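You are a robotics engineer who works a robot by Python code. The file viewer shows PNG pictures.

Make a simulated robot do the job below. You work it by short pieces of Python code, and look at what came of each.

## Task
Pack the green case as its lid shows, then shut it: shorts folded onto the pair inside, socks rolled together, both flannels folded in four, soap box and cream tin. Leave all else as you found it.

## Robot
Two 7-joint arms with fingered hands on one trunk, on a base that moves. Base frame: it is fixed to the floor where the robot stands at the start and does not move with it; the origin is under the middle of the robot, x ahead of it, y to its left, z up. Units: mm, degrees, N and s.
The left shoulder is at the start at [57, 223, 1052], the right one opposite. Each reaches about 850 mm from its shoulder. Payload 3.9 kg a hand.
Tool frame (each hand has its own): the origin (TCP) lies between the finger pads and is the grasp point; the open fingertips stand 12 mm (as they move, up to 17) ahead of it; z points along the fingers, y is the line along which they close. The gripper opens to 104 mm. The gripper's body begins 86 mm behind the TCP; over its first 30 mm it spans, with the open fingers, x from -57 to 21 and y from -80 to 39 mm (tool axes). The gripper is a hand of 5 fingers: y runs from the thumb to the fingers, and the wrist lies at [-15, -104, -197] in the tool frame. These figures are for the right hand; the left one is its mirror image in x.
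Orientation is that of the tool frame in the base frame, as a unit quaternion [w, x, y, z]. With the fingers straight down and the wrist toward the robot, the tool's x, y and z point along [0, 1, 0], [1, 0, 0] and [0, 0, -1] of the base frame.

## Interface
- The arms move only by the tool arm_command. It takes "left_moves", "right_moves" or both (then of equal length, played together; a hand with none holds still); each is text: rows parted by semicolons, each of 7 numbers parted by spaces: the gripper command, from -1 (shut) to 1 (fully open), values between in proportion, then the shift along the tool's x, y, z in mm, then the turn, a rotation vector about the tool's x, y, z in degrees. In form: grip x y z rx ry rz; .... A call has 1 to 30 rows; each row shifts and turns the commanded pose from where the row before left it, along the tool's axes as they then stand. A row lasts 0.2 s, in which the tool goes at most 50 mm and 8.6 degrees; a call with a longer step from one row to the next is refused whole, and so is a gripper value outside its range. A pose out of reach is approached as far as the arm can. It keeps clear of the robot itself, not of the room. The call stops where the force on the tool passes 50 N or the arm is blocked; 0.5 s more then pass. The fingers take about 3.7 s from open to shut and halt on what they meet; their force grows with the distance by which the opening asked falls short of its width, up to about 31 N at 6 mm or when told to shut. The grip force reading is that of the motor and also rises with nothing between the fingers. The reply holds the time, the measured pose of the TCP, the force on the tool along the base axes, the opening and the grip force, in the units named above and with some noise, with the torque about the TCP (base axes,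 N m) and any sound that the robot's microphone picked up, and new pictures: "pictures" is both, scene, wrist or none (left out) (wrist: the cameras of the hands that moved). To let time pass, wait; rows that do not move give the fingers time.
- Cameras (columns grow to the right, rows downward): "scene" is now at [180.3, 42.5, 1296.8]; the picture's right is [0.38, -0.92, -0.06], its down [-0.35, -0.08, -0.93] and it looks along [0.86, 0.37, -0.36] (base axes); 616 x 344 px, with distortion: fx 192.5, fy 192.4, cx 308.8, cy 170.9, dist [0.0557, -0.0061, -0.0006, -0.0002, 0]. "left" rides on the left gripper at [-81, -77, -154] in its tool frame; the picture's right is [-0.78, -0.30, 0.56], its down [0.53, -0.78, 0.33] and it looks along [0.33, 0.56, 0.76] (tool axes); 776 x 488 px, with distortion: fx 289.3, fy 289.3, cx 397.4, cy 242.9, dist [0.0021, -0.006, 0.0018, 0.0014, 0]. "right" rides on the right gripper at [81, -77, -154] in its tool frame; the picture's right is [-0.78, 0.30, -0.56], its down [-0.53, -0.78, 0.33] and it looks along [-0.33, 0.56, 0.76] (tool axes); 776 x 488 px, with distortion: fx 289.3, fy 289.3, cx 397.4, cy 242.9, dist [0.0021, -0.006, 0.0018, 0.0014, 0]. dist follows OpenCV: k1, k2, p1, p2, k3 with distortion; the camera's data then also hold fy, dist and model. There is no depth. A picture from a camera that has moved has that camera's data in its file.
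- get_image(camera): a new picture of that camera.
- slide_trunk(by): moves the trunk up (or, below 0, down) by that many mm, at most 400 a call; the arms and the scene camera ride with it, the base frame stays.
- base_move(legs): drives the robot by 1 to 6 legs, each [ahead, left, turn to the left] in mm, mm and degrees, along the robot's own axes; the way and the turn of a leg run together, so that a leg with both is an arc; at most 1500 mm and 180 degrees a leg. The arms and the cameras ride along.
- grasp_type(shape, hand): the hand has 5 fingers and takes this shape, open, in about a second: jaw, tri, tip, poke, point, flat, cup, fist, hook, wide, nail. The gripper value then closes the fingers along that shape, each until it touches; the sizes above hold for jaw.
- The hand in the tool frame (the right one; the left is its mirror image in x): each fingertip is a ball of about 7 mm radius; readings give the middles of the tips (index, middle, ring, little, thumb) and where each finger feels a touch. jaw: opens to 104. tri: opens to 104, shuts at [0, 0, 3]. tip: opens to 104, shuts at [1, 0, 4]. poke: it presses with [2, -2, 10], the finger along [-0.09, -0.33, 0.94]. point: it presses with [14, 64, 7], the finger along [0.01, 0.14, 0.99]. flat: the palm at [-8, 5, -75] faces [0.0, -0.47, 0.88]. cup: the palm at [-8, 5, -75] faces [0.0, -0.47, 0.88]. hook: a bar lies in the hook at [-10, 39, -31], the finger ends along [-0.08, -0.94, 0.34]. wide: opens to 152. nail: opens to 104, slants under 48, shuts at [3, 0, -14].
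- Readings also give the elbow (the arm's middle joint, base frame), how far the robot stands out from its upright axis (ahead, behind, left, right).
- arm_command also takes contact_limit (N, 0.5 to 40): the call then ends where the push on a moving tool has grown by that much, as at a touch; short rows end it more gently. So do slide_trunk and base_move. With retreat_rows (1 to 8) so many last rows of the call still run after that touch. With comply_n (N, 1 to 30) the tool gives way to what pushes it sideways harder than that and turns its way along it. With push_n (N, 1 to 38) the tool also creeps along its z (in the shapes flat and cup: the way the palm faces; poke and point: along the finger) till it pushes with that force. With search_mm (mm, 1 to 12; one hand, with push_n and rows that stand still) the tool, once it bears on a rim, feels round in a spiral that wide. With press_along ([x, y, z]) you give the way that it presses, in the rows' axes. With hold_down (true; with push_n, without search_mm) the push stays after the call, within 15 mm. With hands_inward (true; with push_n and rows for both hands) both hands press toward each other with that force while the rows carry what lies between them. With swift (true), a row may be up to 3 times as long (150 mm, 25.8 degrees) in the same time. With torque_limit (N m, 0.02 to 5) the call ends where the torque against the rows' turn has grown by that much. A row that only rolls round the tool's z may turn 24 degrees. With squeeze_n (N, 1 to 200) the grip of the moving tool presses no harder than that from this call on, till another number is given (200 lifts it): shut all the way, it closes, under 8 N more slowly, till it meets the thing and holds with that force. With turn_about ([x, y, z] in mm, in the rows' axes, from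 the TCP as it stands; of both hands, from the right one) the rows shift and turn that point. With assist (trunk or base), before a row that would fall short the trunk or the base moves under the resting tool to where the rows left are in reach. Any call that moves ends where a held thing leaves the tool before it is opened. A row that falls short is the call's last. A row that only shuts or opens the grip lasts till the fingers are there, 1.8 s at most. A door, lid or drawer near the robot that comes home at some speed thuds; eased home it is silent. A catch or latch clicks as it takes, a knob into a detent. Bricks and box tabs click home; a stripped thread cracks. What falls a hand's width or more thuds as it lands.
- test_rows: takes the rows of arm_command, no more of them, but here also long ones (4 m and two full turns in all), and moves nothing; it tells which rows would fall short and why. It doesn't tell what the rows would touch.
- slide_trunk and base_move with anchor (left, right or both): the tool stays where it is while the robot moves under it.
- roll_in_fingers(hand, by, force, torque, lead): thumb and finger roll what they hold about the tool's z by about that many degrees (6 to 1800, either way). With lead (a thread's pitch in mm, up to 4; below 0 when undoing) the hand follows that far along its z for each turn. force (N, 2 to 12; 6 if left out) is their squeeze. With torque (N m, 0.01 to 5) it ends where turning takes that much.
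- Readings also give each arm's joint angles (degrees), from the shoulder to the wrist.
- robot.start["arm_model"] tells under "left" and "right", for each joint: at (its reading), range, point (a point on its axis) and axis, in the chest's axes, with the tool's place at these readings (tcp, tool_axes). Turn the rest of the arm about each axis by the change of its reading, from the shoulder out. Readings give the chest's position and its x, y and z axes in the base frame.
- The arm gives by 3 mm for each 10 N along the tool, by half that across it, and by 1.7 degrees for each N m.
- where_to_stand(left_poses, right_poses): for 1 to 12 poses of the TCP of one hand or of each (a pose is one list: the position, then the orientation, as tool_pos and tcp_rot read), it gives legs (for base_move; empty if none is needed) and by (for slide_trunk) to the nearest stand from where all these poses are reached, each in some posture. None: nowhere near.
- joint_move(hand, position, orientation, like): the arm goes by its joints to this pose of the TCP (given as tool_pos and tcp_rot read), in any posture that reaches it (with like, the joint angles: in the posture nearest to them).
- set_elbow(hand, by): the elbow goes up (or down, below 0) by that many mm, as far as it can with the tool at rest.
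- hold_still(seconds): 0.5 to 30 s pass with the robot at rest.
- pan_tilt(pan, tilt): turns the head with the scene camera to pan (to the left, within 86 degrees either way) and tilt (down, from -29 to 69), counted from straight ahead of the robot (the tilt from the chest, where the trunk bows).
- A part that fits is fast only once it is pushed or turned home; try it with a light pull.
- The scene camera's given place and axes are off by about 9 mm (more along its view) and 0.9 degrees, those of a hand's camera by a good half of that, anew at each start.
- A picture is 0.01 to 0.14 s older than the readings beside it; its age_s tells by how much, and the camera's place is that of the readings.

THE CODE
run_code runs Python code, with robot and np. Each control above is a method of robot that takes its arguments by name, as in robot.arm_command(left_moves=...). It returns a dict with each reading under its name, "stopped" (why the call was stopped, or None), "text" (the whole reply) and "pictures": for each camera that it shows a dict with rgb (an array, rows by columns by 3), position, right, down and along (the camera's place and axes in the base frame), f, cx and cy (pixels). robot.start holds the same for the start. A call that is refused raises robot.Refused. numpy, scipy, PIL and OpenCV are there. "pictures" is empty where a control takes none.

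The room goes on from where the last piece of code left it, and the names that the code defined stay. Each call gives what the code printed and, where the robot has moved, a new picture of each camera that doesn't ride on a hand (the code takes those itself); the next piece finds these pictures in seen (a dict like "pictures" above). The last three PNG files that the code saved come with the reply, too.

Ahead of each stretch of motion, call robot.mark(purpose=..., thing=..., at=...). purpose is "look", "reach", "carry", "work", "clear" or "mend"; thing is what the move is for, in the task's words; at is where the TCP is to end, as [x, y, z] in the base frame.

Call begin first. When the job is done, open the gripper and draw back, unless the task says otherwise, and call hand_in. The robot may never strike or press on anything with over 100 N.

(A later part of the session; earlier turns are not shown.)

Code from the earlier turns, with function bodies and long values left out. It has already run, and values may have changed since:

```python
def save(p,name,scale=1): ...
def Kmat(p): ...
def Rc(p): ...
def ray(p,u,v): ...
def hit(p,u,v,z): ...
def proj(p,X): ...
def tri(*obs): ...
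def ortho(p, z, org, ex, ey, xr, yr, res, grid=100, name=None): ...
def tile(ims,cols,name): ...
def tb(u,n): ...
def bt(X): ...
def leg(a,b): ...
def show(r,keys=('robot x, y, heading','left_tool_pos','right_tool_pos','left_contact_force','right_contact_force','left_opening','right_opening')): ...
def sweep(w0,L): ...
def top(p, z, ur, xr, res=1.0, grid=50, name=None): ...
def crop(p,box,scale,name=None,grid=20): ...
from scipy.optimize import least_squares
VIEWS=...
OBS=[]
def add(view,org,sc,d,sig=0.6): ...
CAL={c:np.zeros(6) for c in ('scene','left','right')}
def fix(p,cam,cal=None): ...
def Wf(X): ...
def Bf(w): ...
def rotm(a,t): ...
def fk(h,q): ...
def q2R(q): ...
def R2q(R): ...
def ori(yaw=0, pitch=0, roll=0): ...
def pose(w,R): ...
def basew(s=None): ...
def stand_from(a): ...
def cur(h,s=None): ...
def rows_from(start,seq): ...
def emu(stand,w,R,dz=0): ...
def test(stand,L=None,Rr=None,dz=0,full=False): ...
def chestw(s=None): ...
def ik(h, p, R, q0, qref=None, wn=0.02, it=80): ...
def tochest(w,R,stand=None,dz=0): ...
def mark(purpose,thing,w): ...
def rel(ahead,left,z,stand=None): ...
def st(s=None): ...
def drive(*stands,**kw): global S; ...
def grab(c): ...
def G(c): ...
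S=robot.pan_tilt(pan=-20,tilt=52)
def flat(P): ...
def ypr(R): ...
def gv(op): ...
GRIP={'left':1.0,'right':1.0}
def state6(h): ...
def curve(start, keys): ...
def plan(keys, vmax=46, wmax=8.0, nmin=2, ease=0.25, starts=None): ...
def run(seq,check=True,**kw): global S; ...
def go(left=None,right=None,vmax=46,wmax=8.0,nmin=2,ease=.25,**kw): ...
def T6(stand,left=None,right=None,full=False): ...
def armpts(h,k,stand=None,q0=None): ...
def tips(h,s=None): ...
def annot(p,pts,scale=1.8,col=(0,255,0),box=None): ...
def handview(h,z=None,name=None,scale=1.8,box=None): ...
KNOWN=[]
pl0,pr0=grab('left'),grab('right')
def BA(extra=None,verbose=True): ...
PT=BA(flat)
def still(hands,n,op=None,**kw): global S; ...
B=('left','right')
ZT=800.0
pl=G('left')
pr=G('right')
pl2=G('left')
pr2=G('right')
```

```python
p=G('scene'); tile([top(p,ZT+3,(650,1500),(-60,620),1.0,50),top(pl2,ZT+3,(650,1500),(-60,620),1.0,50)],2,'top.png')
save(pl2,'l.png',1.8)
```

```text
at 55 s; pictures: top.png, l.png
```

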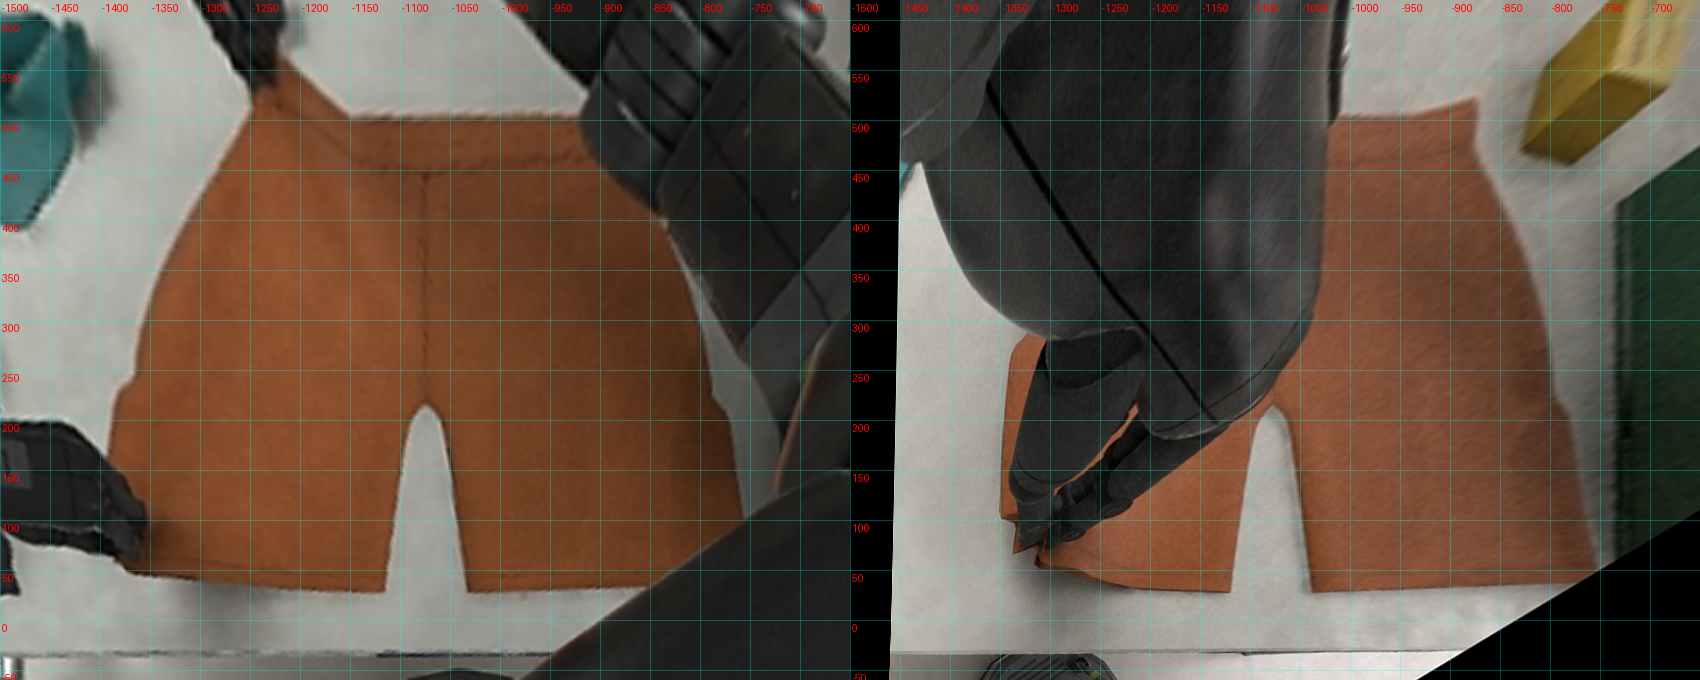

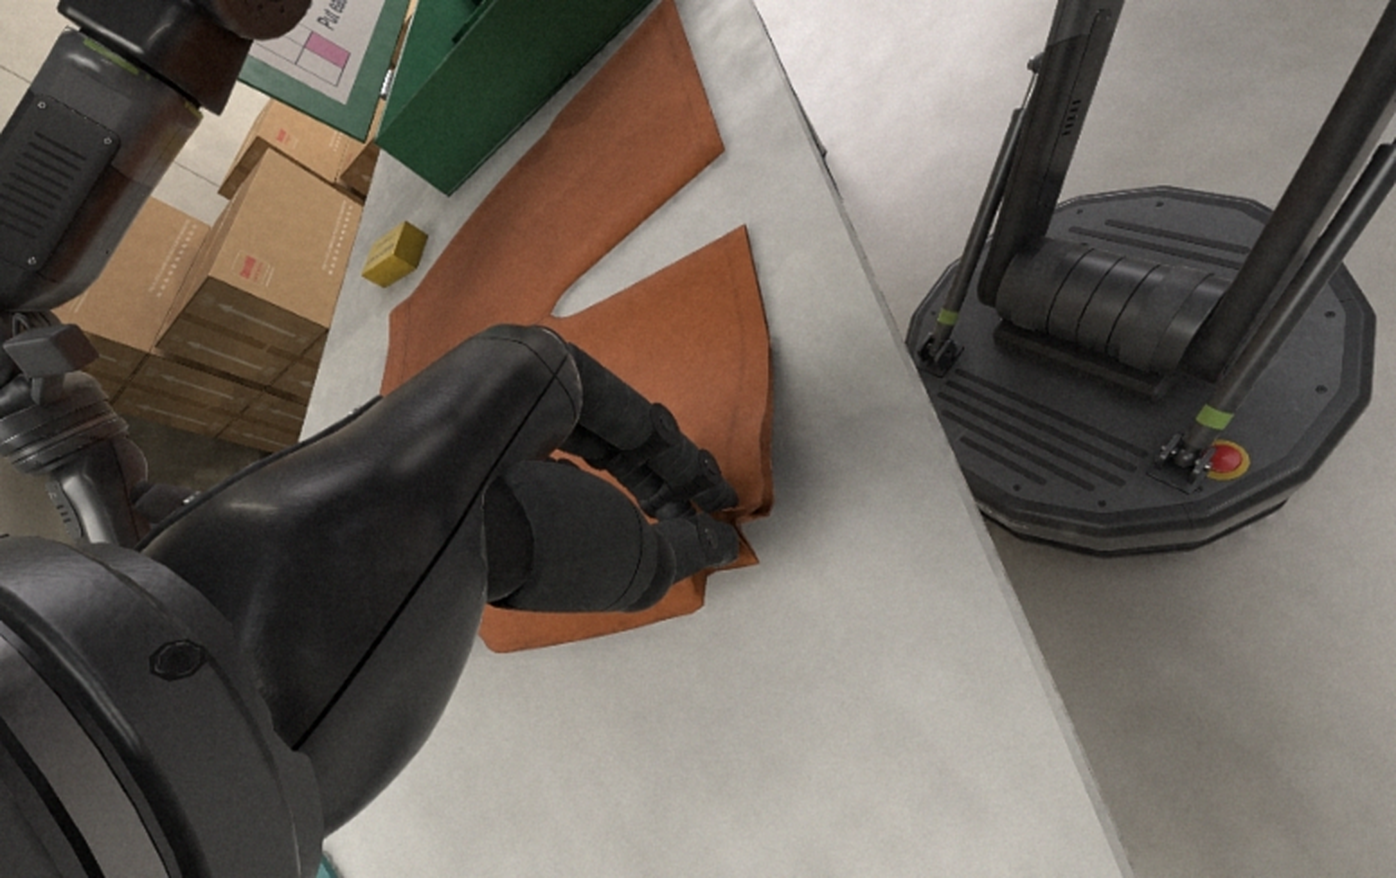

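```python
def carried(k,s0,s1):
    a=np.radians(s1[2]-s0[2]); d=np.array(k[:2])-s0[:2]
    return [s1[0]+np.cos(a)*d[0]-np.sin(a)*d[1],s1[1]+np.sin(a)*d[0]+np.cos(a)*d[1],k[2],k[3]+s1[2]-s0[2],*k[4:6]]
def pivot(s0,C,deg):
    a=np.radians(deg); d=s0[:2]-np.array(C); return np.array([C[0]+np.cos(a)*d[0]-np.sin(a)*d[1],C[1]+np.sin(a)*d[0]+np.cos(a)*d[1],s0[2]+deg])
s0=basew()
for far,deg in ((220,0.01),(220,6),(210,10),(200,14)):
    C=[478+far/np.radians(deg),1076]; s1=pivot(s0,C,deg); near=far+430*np.radians(deg)
    La=[52,1076+near/2,1000,-88-deg/2,0,0]; Ra=[476,1076+far/2,898,76-deg/2,0,-15]
    Lb=carried(La,s0,s1); Rb=carried(Ra,s0,s1)
    print(far,deg,s1,np.round(Lb),np.round(Rb))
    print('   ',T6(s0,[La],[Ra]),'|',T6(s1,[Lb,[54,830,930,-95,0,0],[56,790,835,-95,0,0]],[Rb,[476,935,870,80,0,-22],[478,915,830,80,0,-25]],True))
```

```text
220 0.01 [-217.4  805.    35.3] [  52.  966. 1000.  -88.    0.    0.] [476. 966. 898.  76.   0. -15.]
    every row is in reach | every row is in reach
220 6 [-196.8  733.1   41.2] [  52.  944. 1000.  -85.    0.    0.] [476. 966. 898.  79.   0. -15.]
    every row is in reach | every row is in reach
210 10 [-179.7  696.2   45.2] [  52.  933. 1000.  -83.    0.    0.] [476. 970. 898.  81.   0. -15.]
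    every row is in reach | every row is in reach
200 14 [-160.2  660.4   49.2] [  52.  923. 1000.  -81.    0.    0.] [476. 975. 898.  83.   0. -15.]
    every row is in reach | every row is in reach
at 55 s; pictures: scene
```

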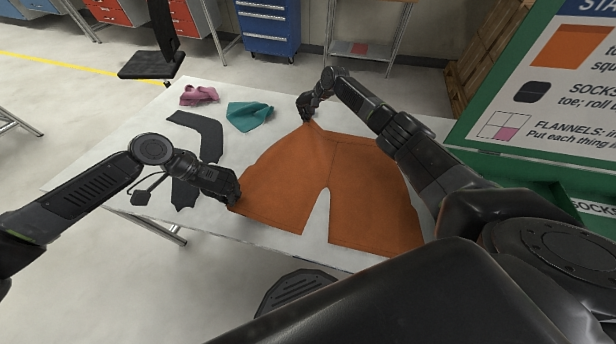

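```python
far,deg=200,6; C=[478+far/np.radians(deg),1076]; s1=pivot(s0,C,deg); near=far+430*np.radians(deg)
La=[52,1076+near/2,1015,-91,0,0]; Ra=[475,1076+far/2,905,76,0,-15]
mark('work','shorts',[56,790,835])
go(left=[[50,1290,950,-85,0,0],La],right=[[476,1205,888,76,0,-9],Ra],vmax=30)
drive(s1); st()
go(left=[[54,850,915,-93,0,0]],right=[[476,945,868,80,0,-22]],vmax=28); st()
p=G('scene');pl=G('left');pr=G('right'); save(p,'s.png',2.5); save(pl,'l.png',1.8); save(pr,'r.png',1.8)
```

```text
t 60.2 stopped: None base [-198.9  754.5   40.9] chest [-212.7  739.7 1191.7] trunk [-306.0, 85.0]
  left [  49.3  953.2 1014.8] ypr [-85.  -0.   0.] F [ 0.5 -0.4 -0.2] open 0.0 gf 30.6 q [80, 26, -72, 108, 110, -79, -46] elb [-189. 1225. 1136.]
  right [474.  974.2 904.9] ypr [ 81.6   0.1 -14.9] F [-1.3 -0.3 -0.8] open 0.0 gf 31.5 q [63, 37, -53, 68, 62, -58, -24] elb [ 266.  617. 1071.]
t 62.3 stopped: None base [-198.9  754.5   40.9] chest [-212.7  740.1 1191.7] trunk [-306.0, 85.0]
  left [ 53.5 850.8 914.8] ypr [-92.7  -0.1  -0.2] F [ 0.8  0.2 -0.4] open 0.0 gf 31.1 q [70, 12, -82, 106, 96, -71, -45] elb [-135. 1172. 1077.]
  right [475.6 945.5 868.2] ypr [ 79.9   0.  -21.8] F [-1.4  0.1 -0.7] open 0.0 gf 30.8 q [56, 41, -54, 76, 52, -52, -18] elb [ 258.  584. 1052.]
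  + left joints allow a turn about the tool's z of : [150.0, -180.0]
  + right joints allow a turn about the tool's z of : [150.0, -70.0]
at 63 s; pictures: scene, s.png, l.png, r.png
```

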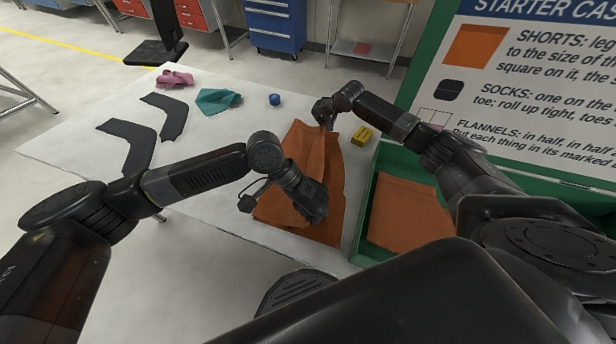

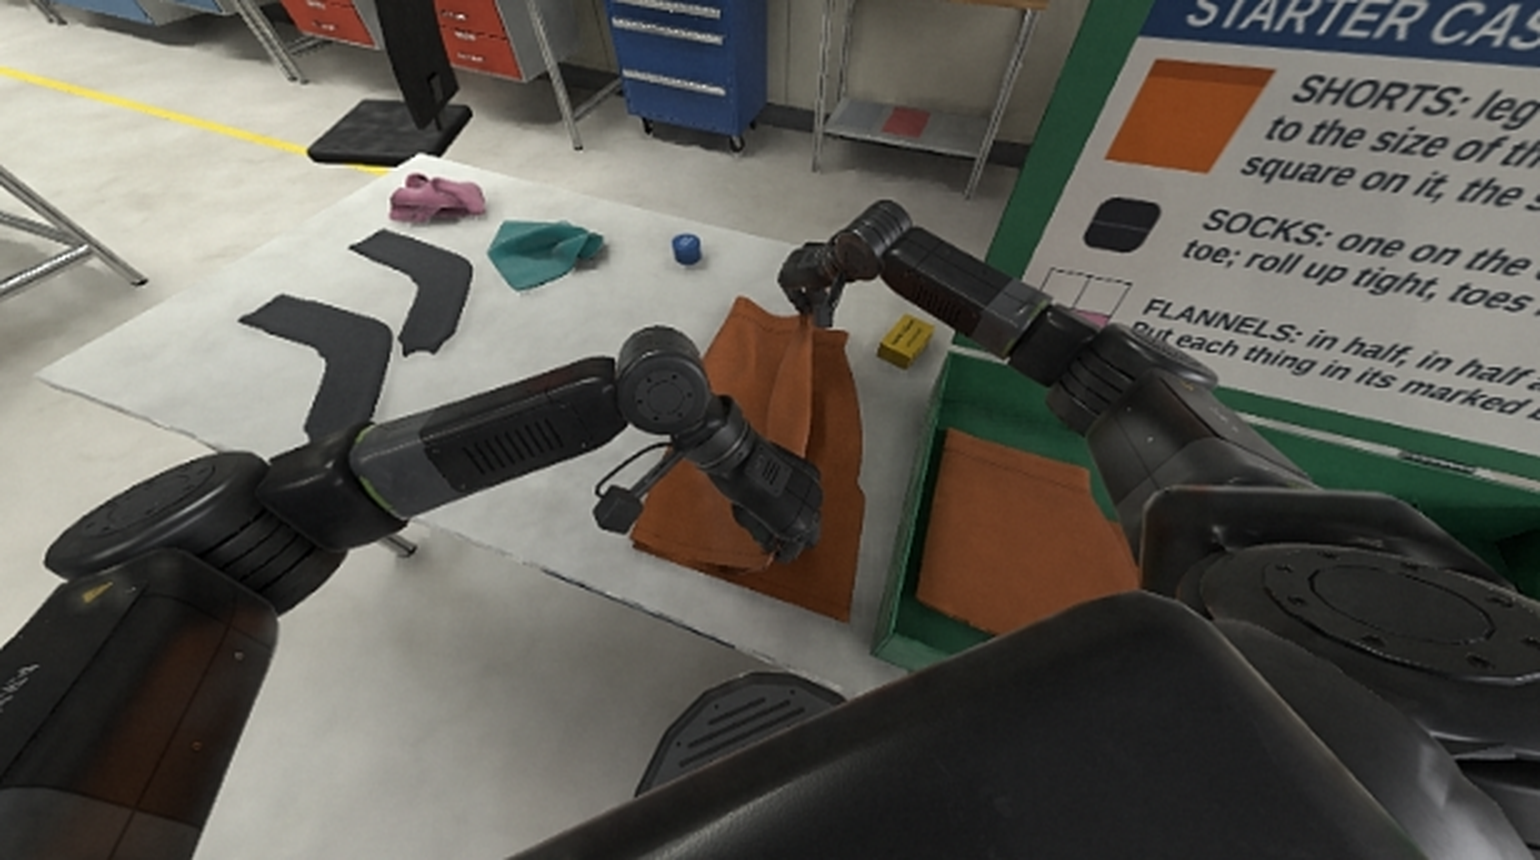

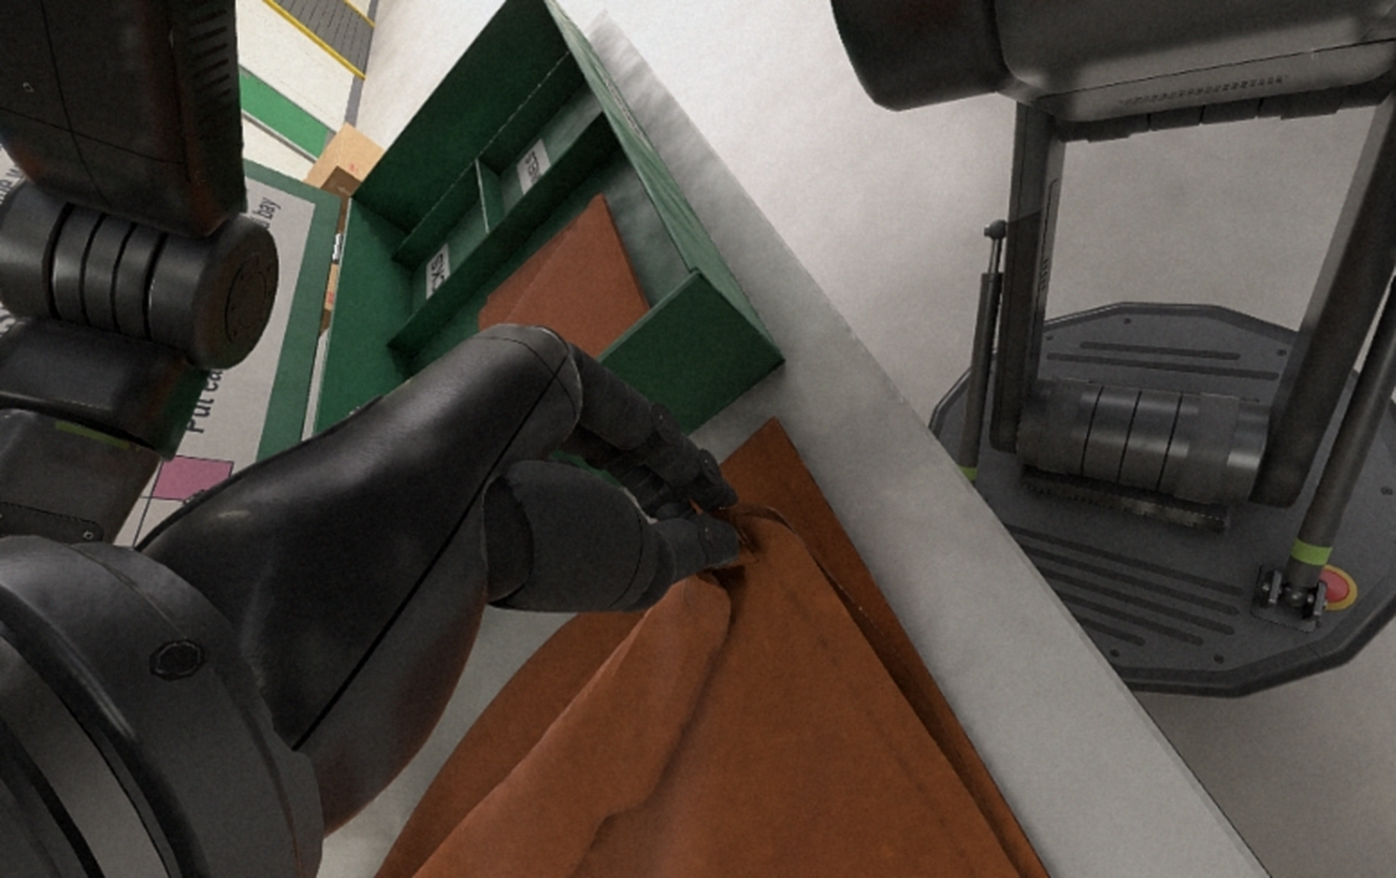

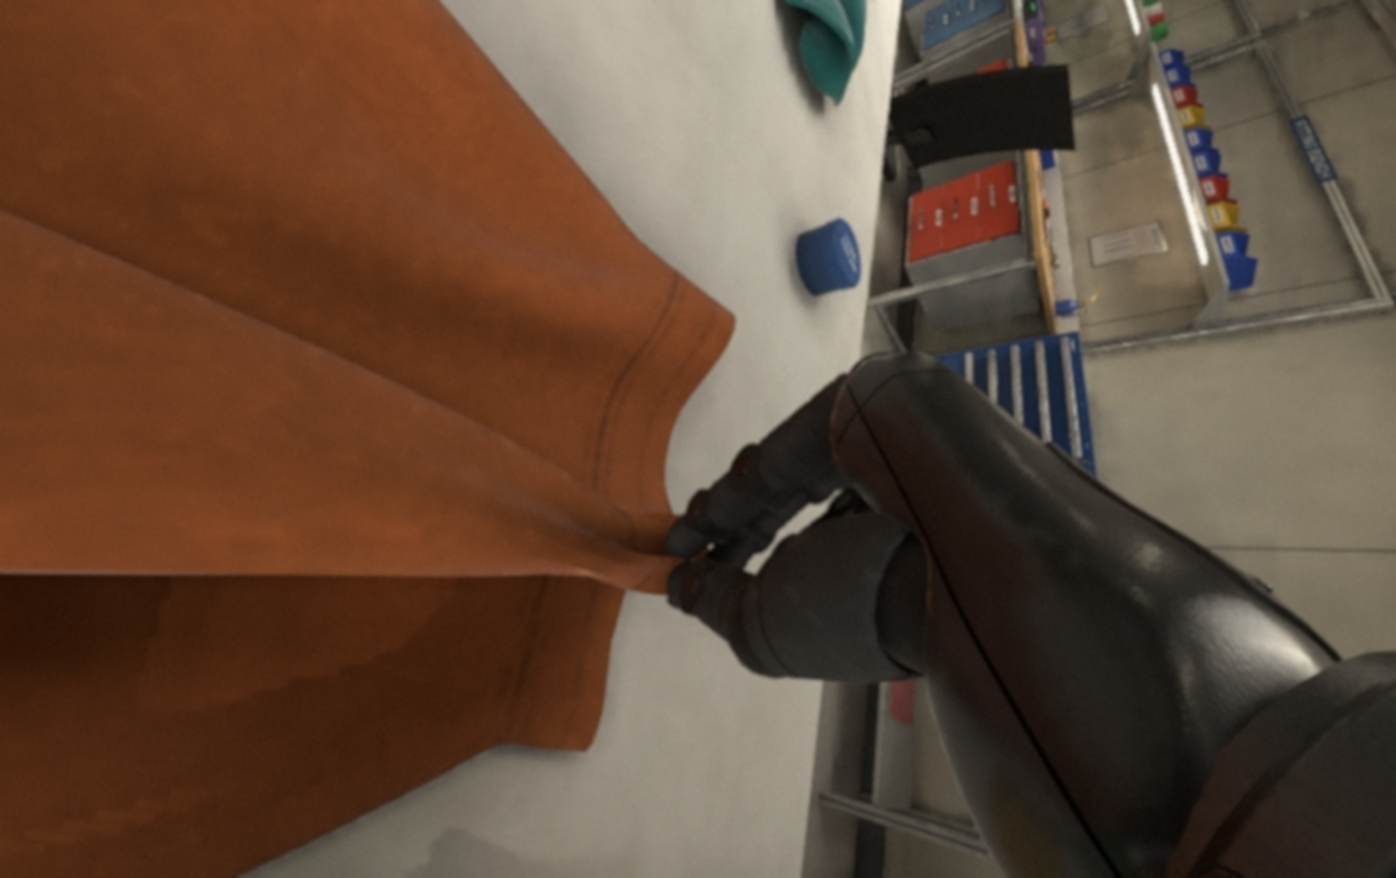

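```python
tile([top(q,ZT+4,(680,1180),(-40,580),0.9,50) for q in (p,pl,pr)],3,'top.png')
print(Wf(hit(pl,776/1.8,417/1.8,802)),Wf(hit(pr,587/1.8,750/1.8,808)),Wf(hit(pr,736/1.8,318/1.8,812)))
```

```text
[ 38.1 751.8 802. ] [506.9 877.2 808. ] [ 523.9 1106.7  812. ]
at 63 s; pictures: top.png
```

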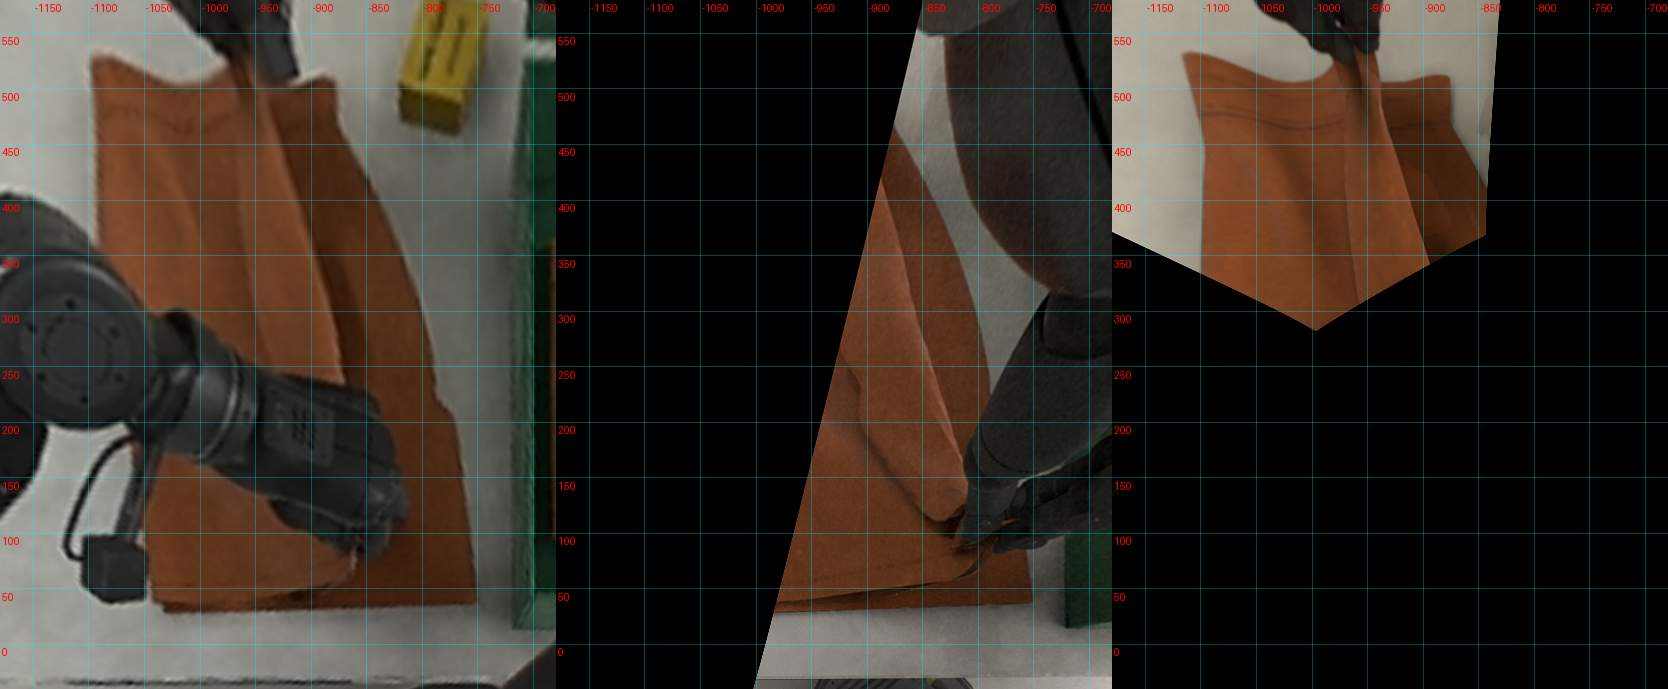

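```python
go(left=[[54,818,868,-93,-6,0],[56,803,830,-93,-12,0]],right=[[478,932,850,81,0,-20],[481,924,830,82,0,-18]],vmax=20); st()
mark('clear','shorts',[56,790,900])
still(B,2,op=40)
go(left=[[54,785,835,-93,0,0],[54,785,905,-93,0,0]],right=[[481,880,834,82,0,-18],[470,880,900,75,0,-18]],vmax=20); st()
p=G('scene');pl=G('left');pr=G('right'); save(p,'s.png',2.5); save(pl,'l.png',1.8); save(pr,'r.png',1.8)
```

```text
t 64.5 stopped: None base [-198.9  754.5   40.9] chest [-212.5  739.5 1191.4] trunk [-306.0, 85.0]
  left [ 56.5 802.2 829.8] ypr [-93.3 -12.    0.2] F [ 0.4 -0.1  0.5] open 0.0 gf 30.9 q [68, 0, -95, 100, 80, -68, -36] elb [ -93. 1118. 1058.]
  right [480.9 924.3 830.2] ypr [ 82.3  -0.2 -18.3] F [-1.7  0.5 -0.2] open 0.0 gf 30.8 q [53, 42, -53, 71, 60, -48, -28] elb [ 253.  574. 1043.]
  + left joints allow a turn about the tool's z of : [70.0, -100.0]
  + right joints allow a turn about the tool's z of : [150.0, -60.0]
t 68.1 stopped: None base [-198.9  754.5   40.9] chest [-212.6  739.  1192.1] trunk [-306.0, 85.0]
  left [ 53.5 784.6 905.4] ypr [-93.1  -0.3   0.1] F [-0.2 -0.1  0.2] open 39.4 gf 0.0 q [70, 4, -86, 105, 91, -67, -37] elb [-101. 1136. 1071.]
  right [470.3 879.7 899.3] ypr [ 74.9   0.2 -17.7] F [-0.9 -0.3 -0.3] open 41.3 gf 0.0 q [53, 52, -50, 86, 57, -57, -13] elb [ 256.  524. 1069.]
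  + left joints allow a turn about the tool's z of : [90.0, -110.0]
  + right joints allow a turn about the tool's z of : [190.0, -90.0]
at 68 s; pictures: scene, s.png, l.png, r.png
```

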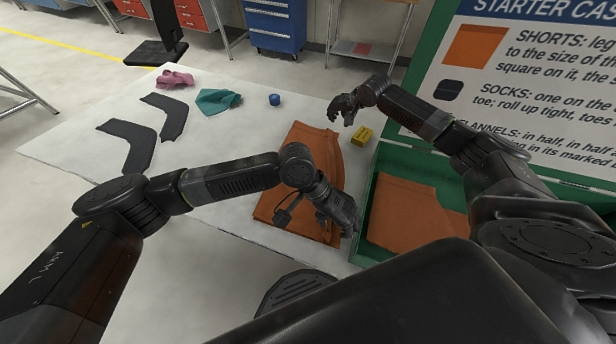

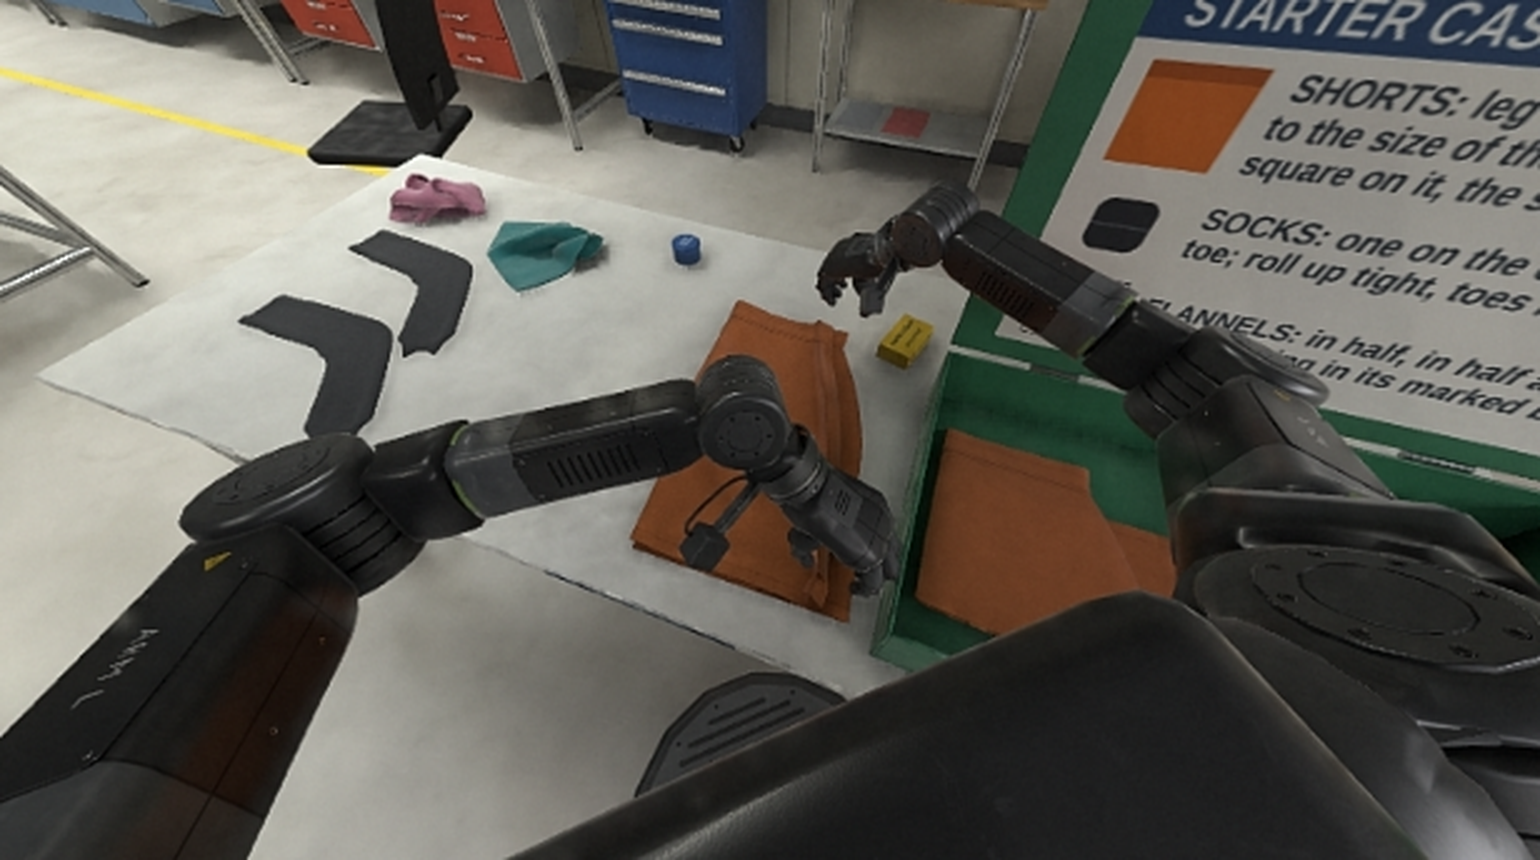

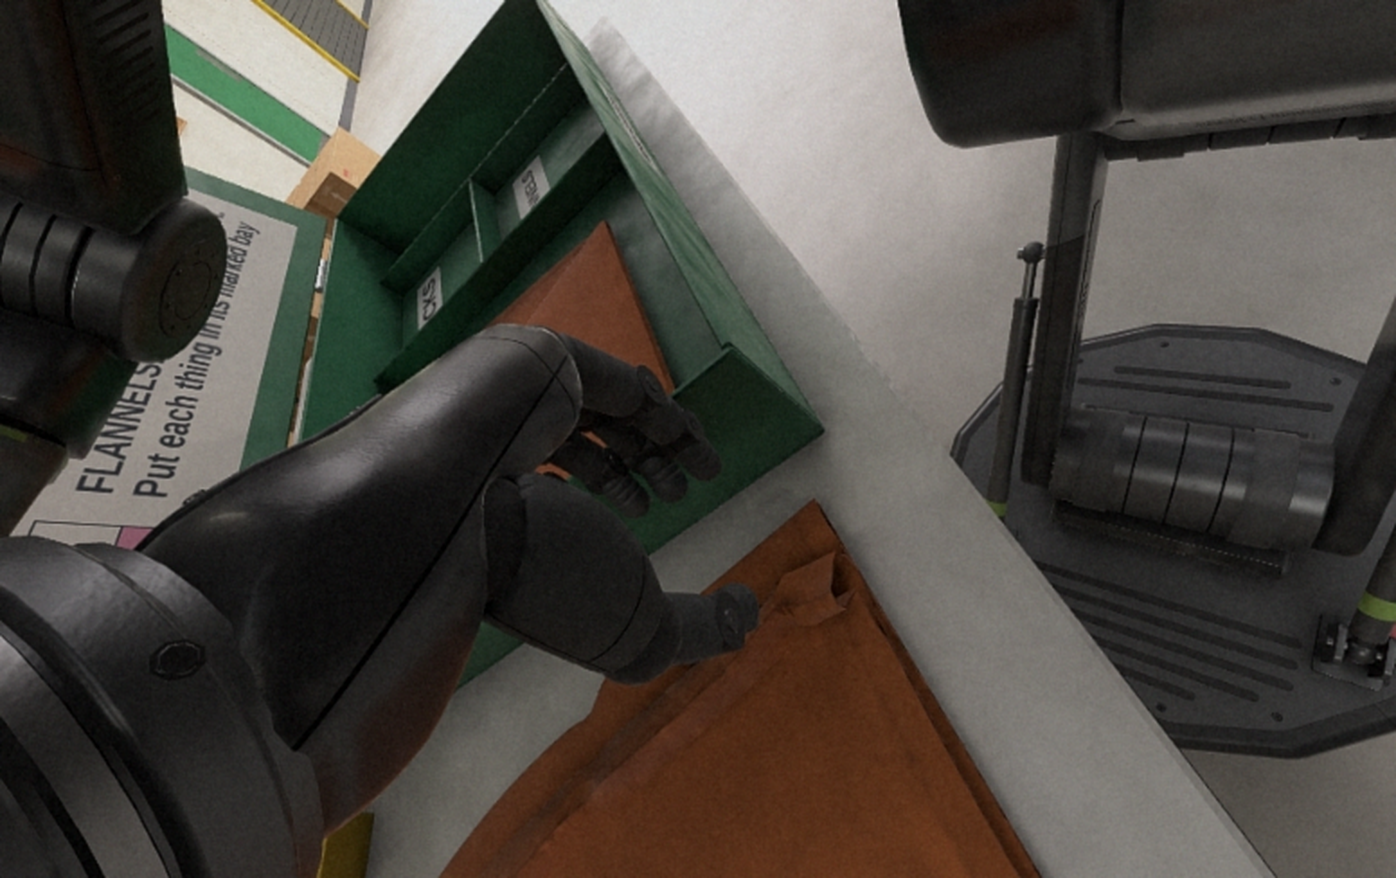

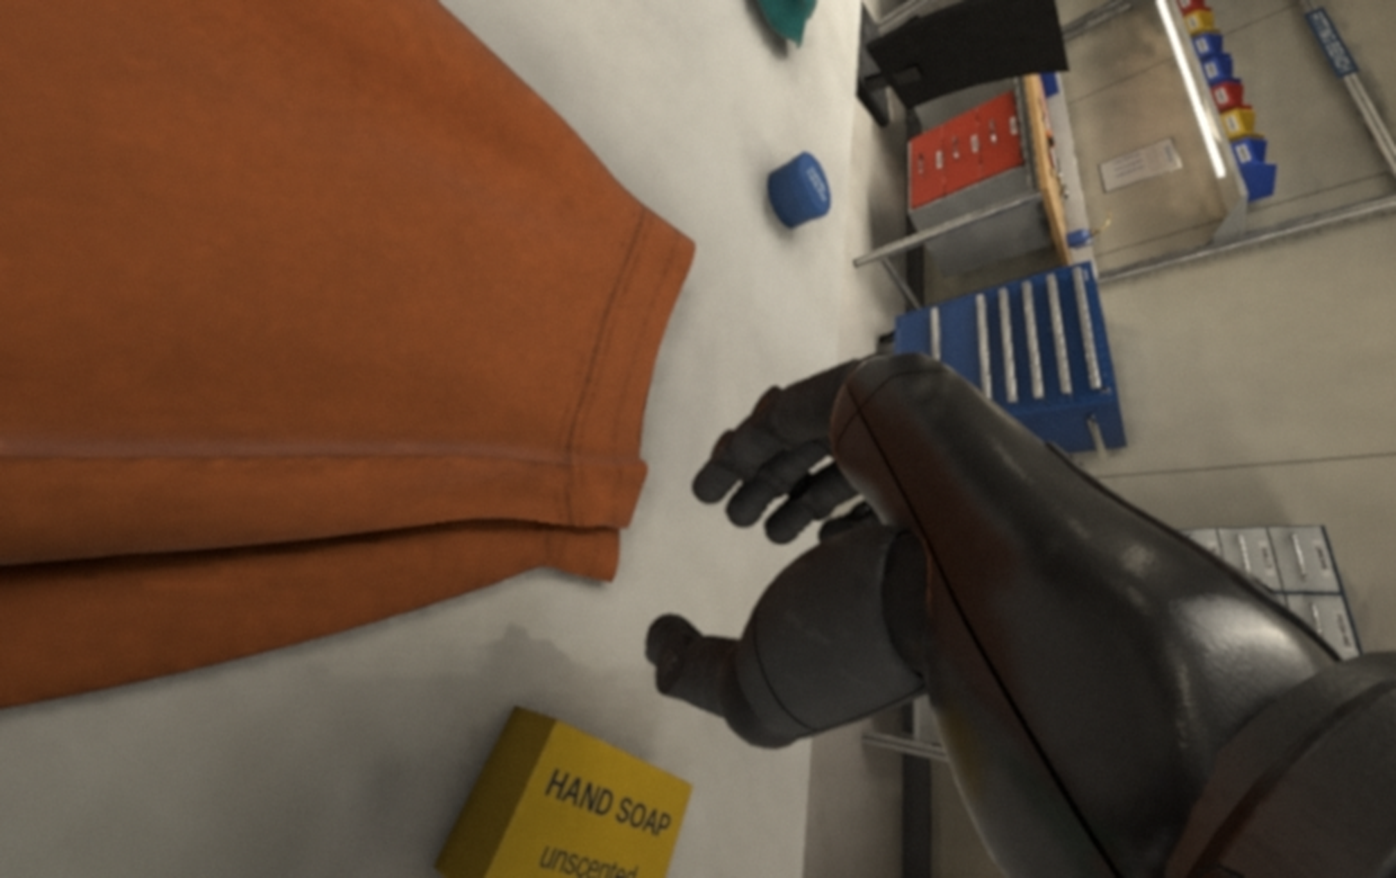

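```python
def gam(p,g=0.7):
    q=dict(p); q['rgb']=(255*(p['rgb']/255.)**g).astype(np.uint8); return q
tile([top(gam(q),ZT+10,(700,1120),(0,560),0.7,50) for q in (p,pl,pr)],3,'top.png')
crop(gam(pl,.6),(230,240,600,488),4,'l.png',grid=0)
```

```text
at 68 s; pictures: top.png, l.png
```

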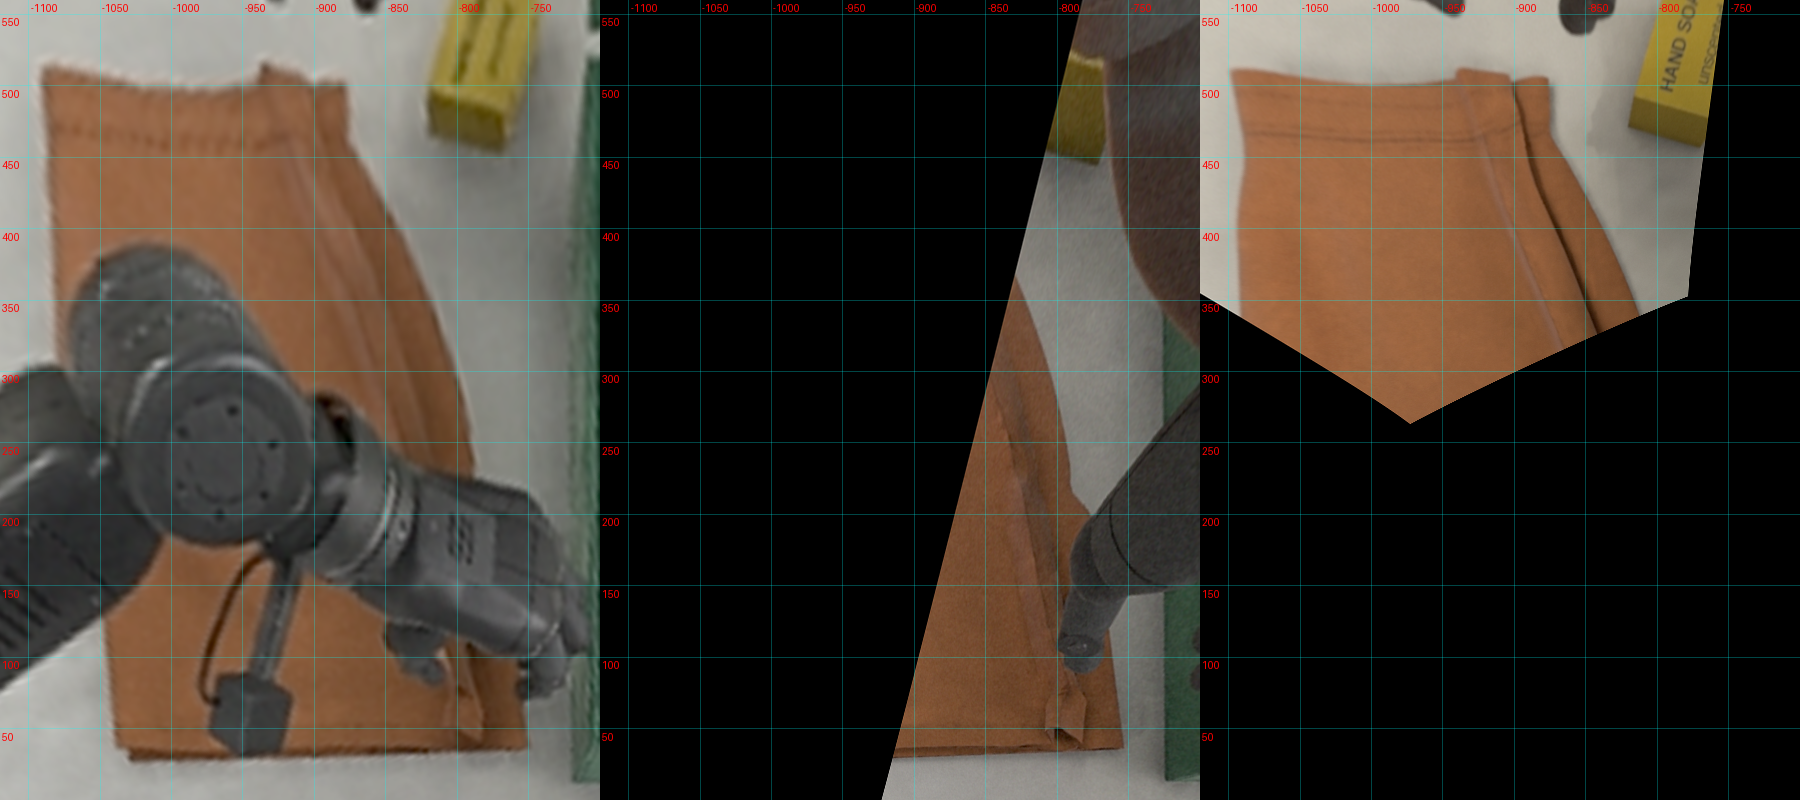

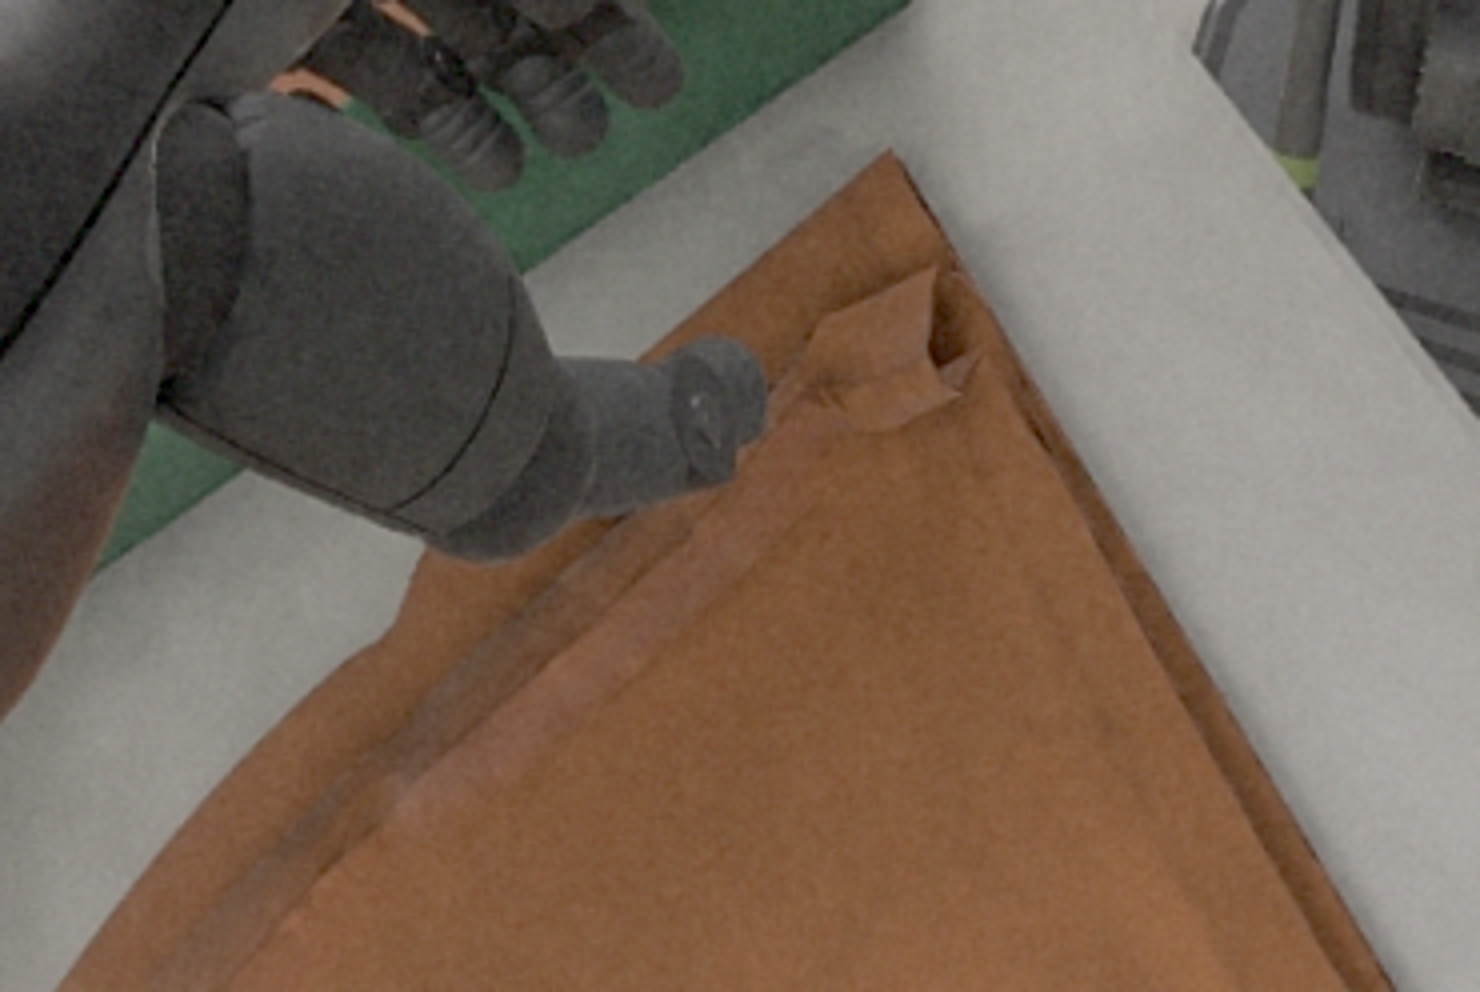

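```python
f=lambda n: fix(*VIEWS[n])
for nm,o in {'hem1':[(f('PL4'),586.5,119),(f('PR5'),467/1.8,273/1.8),(f('PL5'),1058/1.8,281/1.8),(f('PR4'),354.5,177)],'hem2':[(f('PL4'),599.5,117.5),(f('PR5'),473/1.8,293/1.8),(f('PL5'),1078/1.8,281/1.8),(f('PR4'),357.5,184.5)]}.items():
    X,e=tri(*o); print(nm,Wf(X),e)
tile([top(gam(f(n),.6),812,(320,730),(0,440),0.7,50) for n in ('PL4','PR5')],2,'top.png')
```

```text
hem1 [282.6 395.4 806.8] [1.9 0.6 2.4 0.1]
hem2 [268.4 378.1 805.9] [2.1 1.4 3.5 0.2]
at 68 s; pictures: top.png
```

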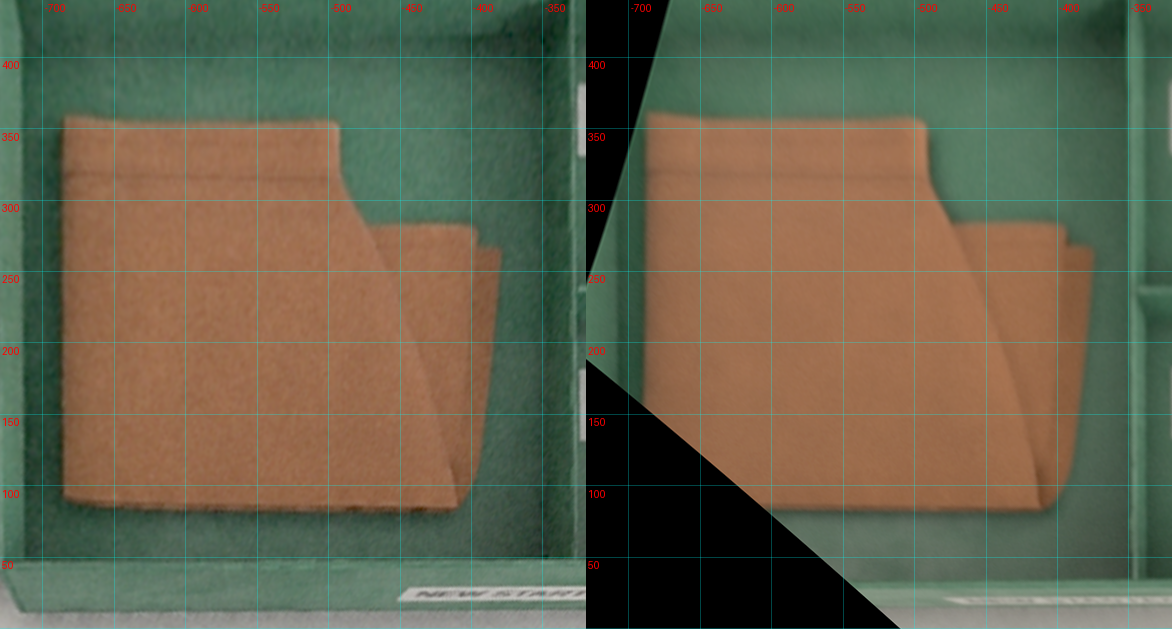

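```python
mark('mend','shorts',[228,838,824])
go(left=[[150,825,895,-82,0,0,30],[228,840,860,-73,0,0,30]],vmax=35); st()
pl=gam(G('left'),.6); t=tips('left')
annot(pl,list(t)+[[a[0],a[1],810] for a in t[[0,1,2,4]]],3.2,box=(200,130,660,470)).save('l.png')
top(pl,810,(720,1000),(40,400),0.5,20,'top.png')
```

```text
t 70.1 stopped: None base [-198.9  754.5   40.9] chest [-211.9  739.  1192.2] trunk [-306.0, 85.0]
  left [228.1 840.2 858.9] ypr [-73.1   0.4  -0.5] F [-0.3 -0.1  0.4] open 30.5 gf 0.1 q [71, -8, -85, 63, 97, -61, -51] elb [ -60. 1082. 1079.]
  right [469.9 879.8 899.6] ypr [ 75.    0.1 -17.7] F [-0.9  0.4 -0.5] open 41.3 gf 0.1 q [53, 52, -50, 87, 57, -57, -12] elb [ 256.  524. 1069.]
  + left joints allow a turn about the tool's z of : [30.0, -120.0]
at 70 s; pictures: scene, l.png, top.png
```

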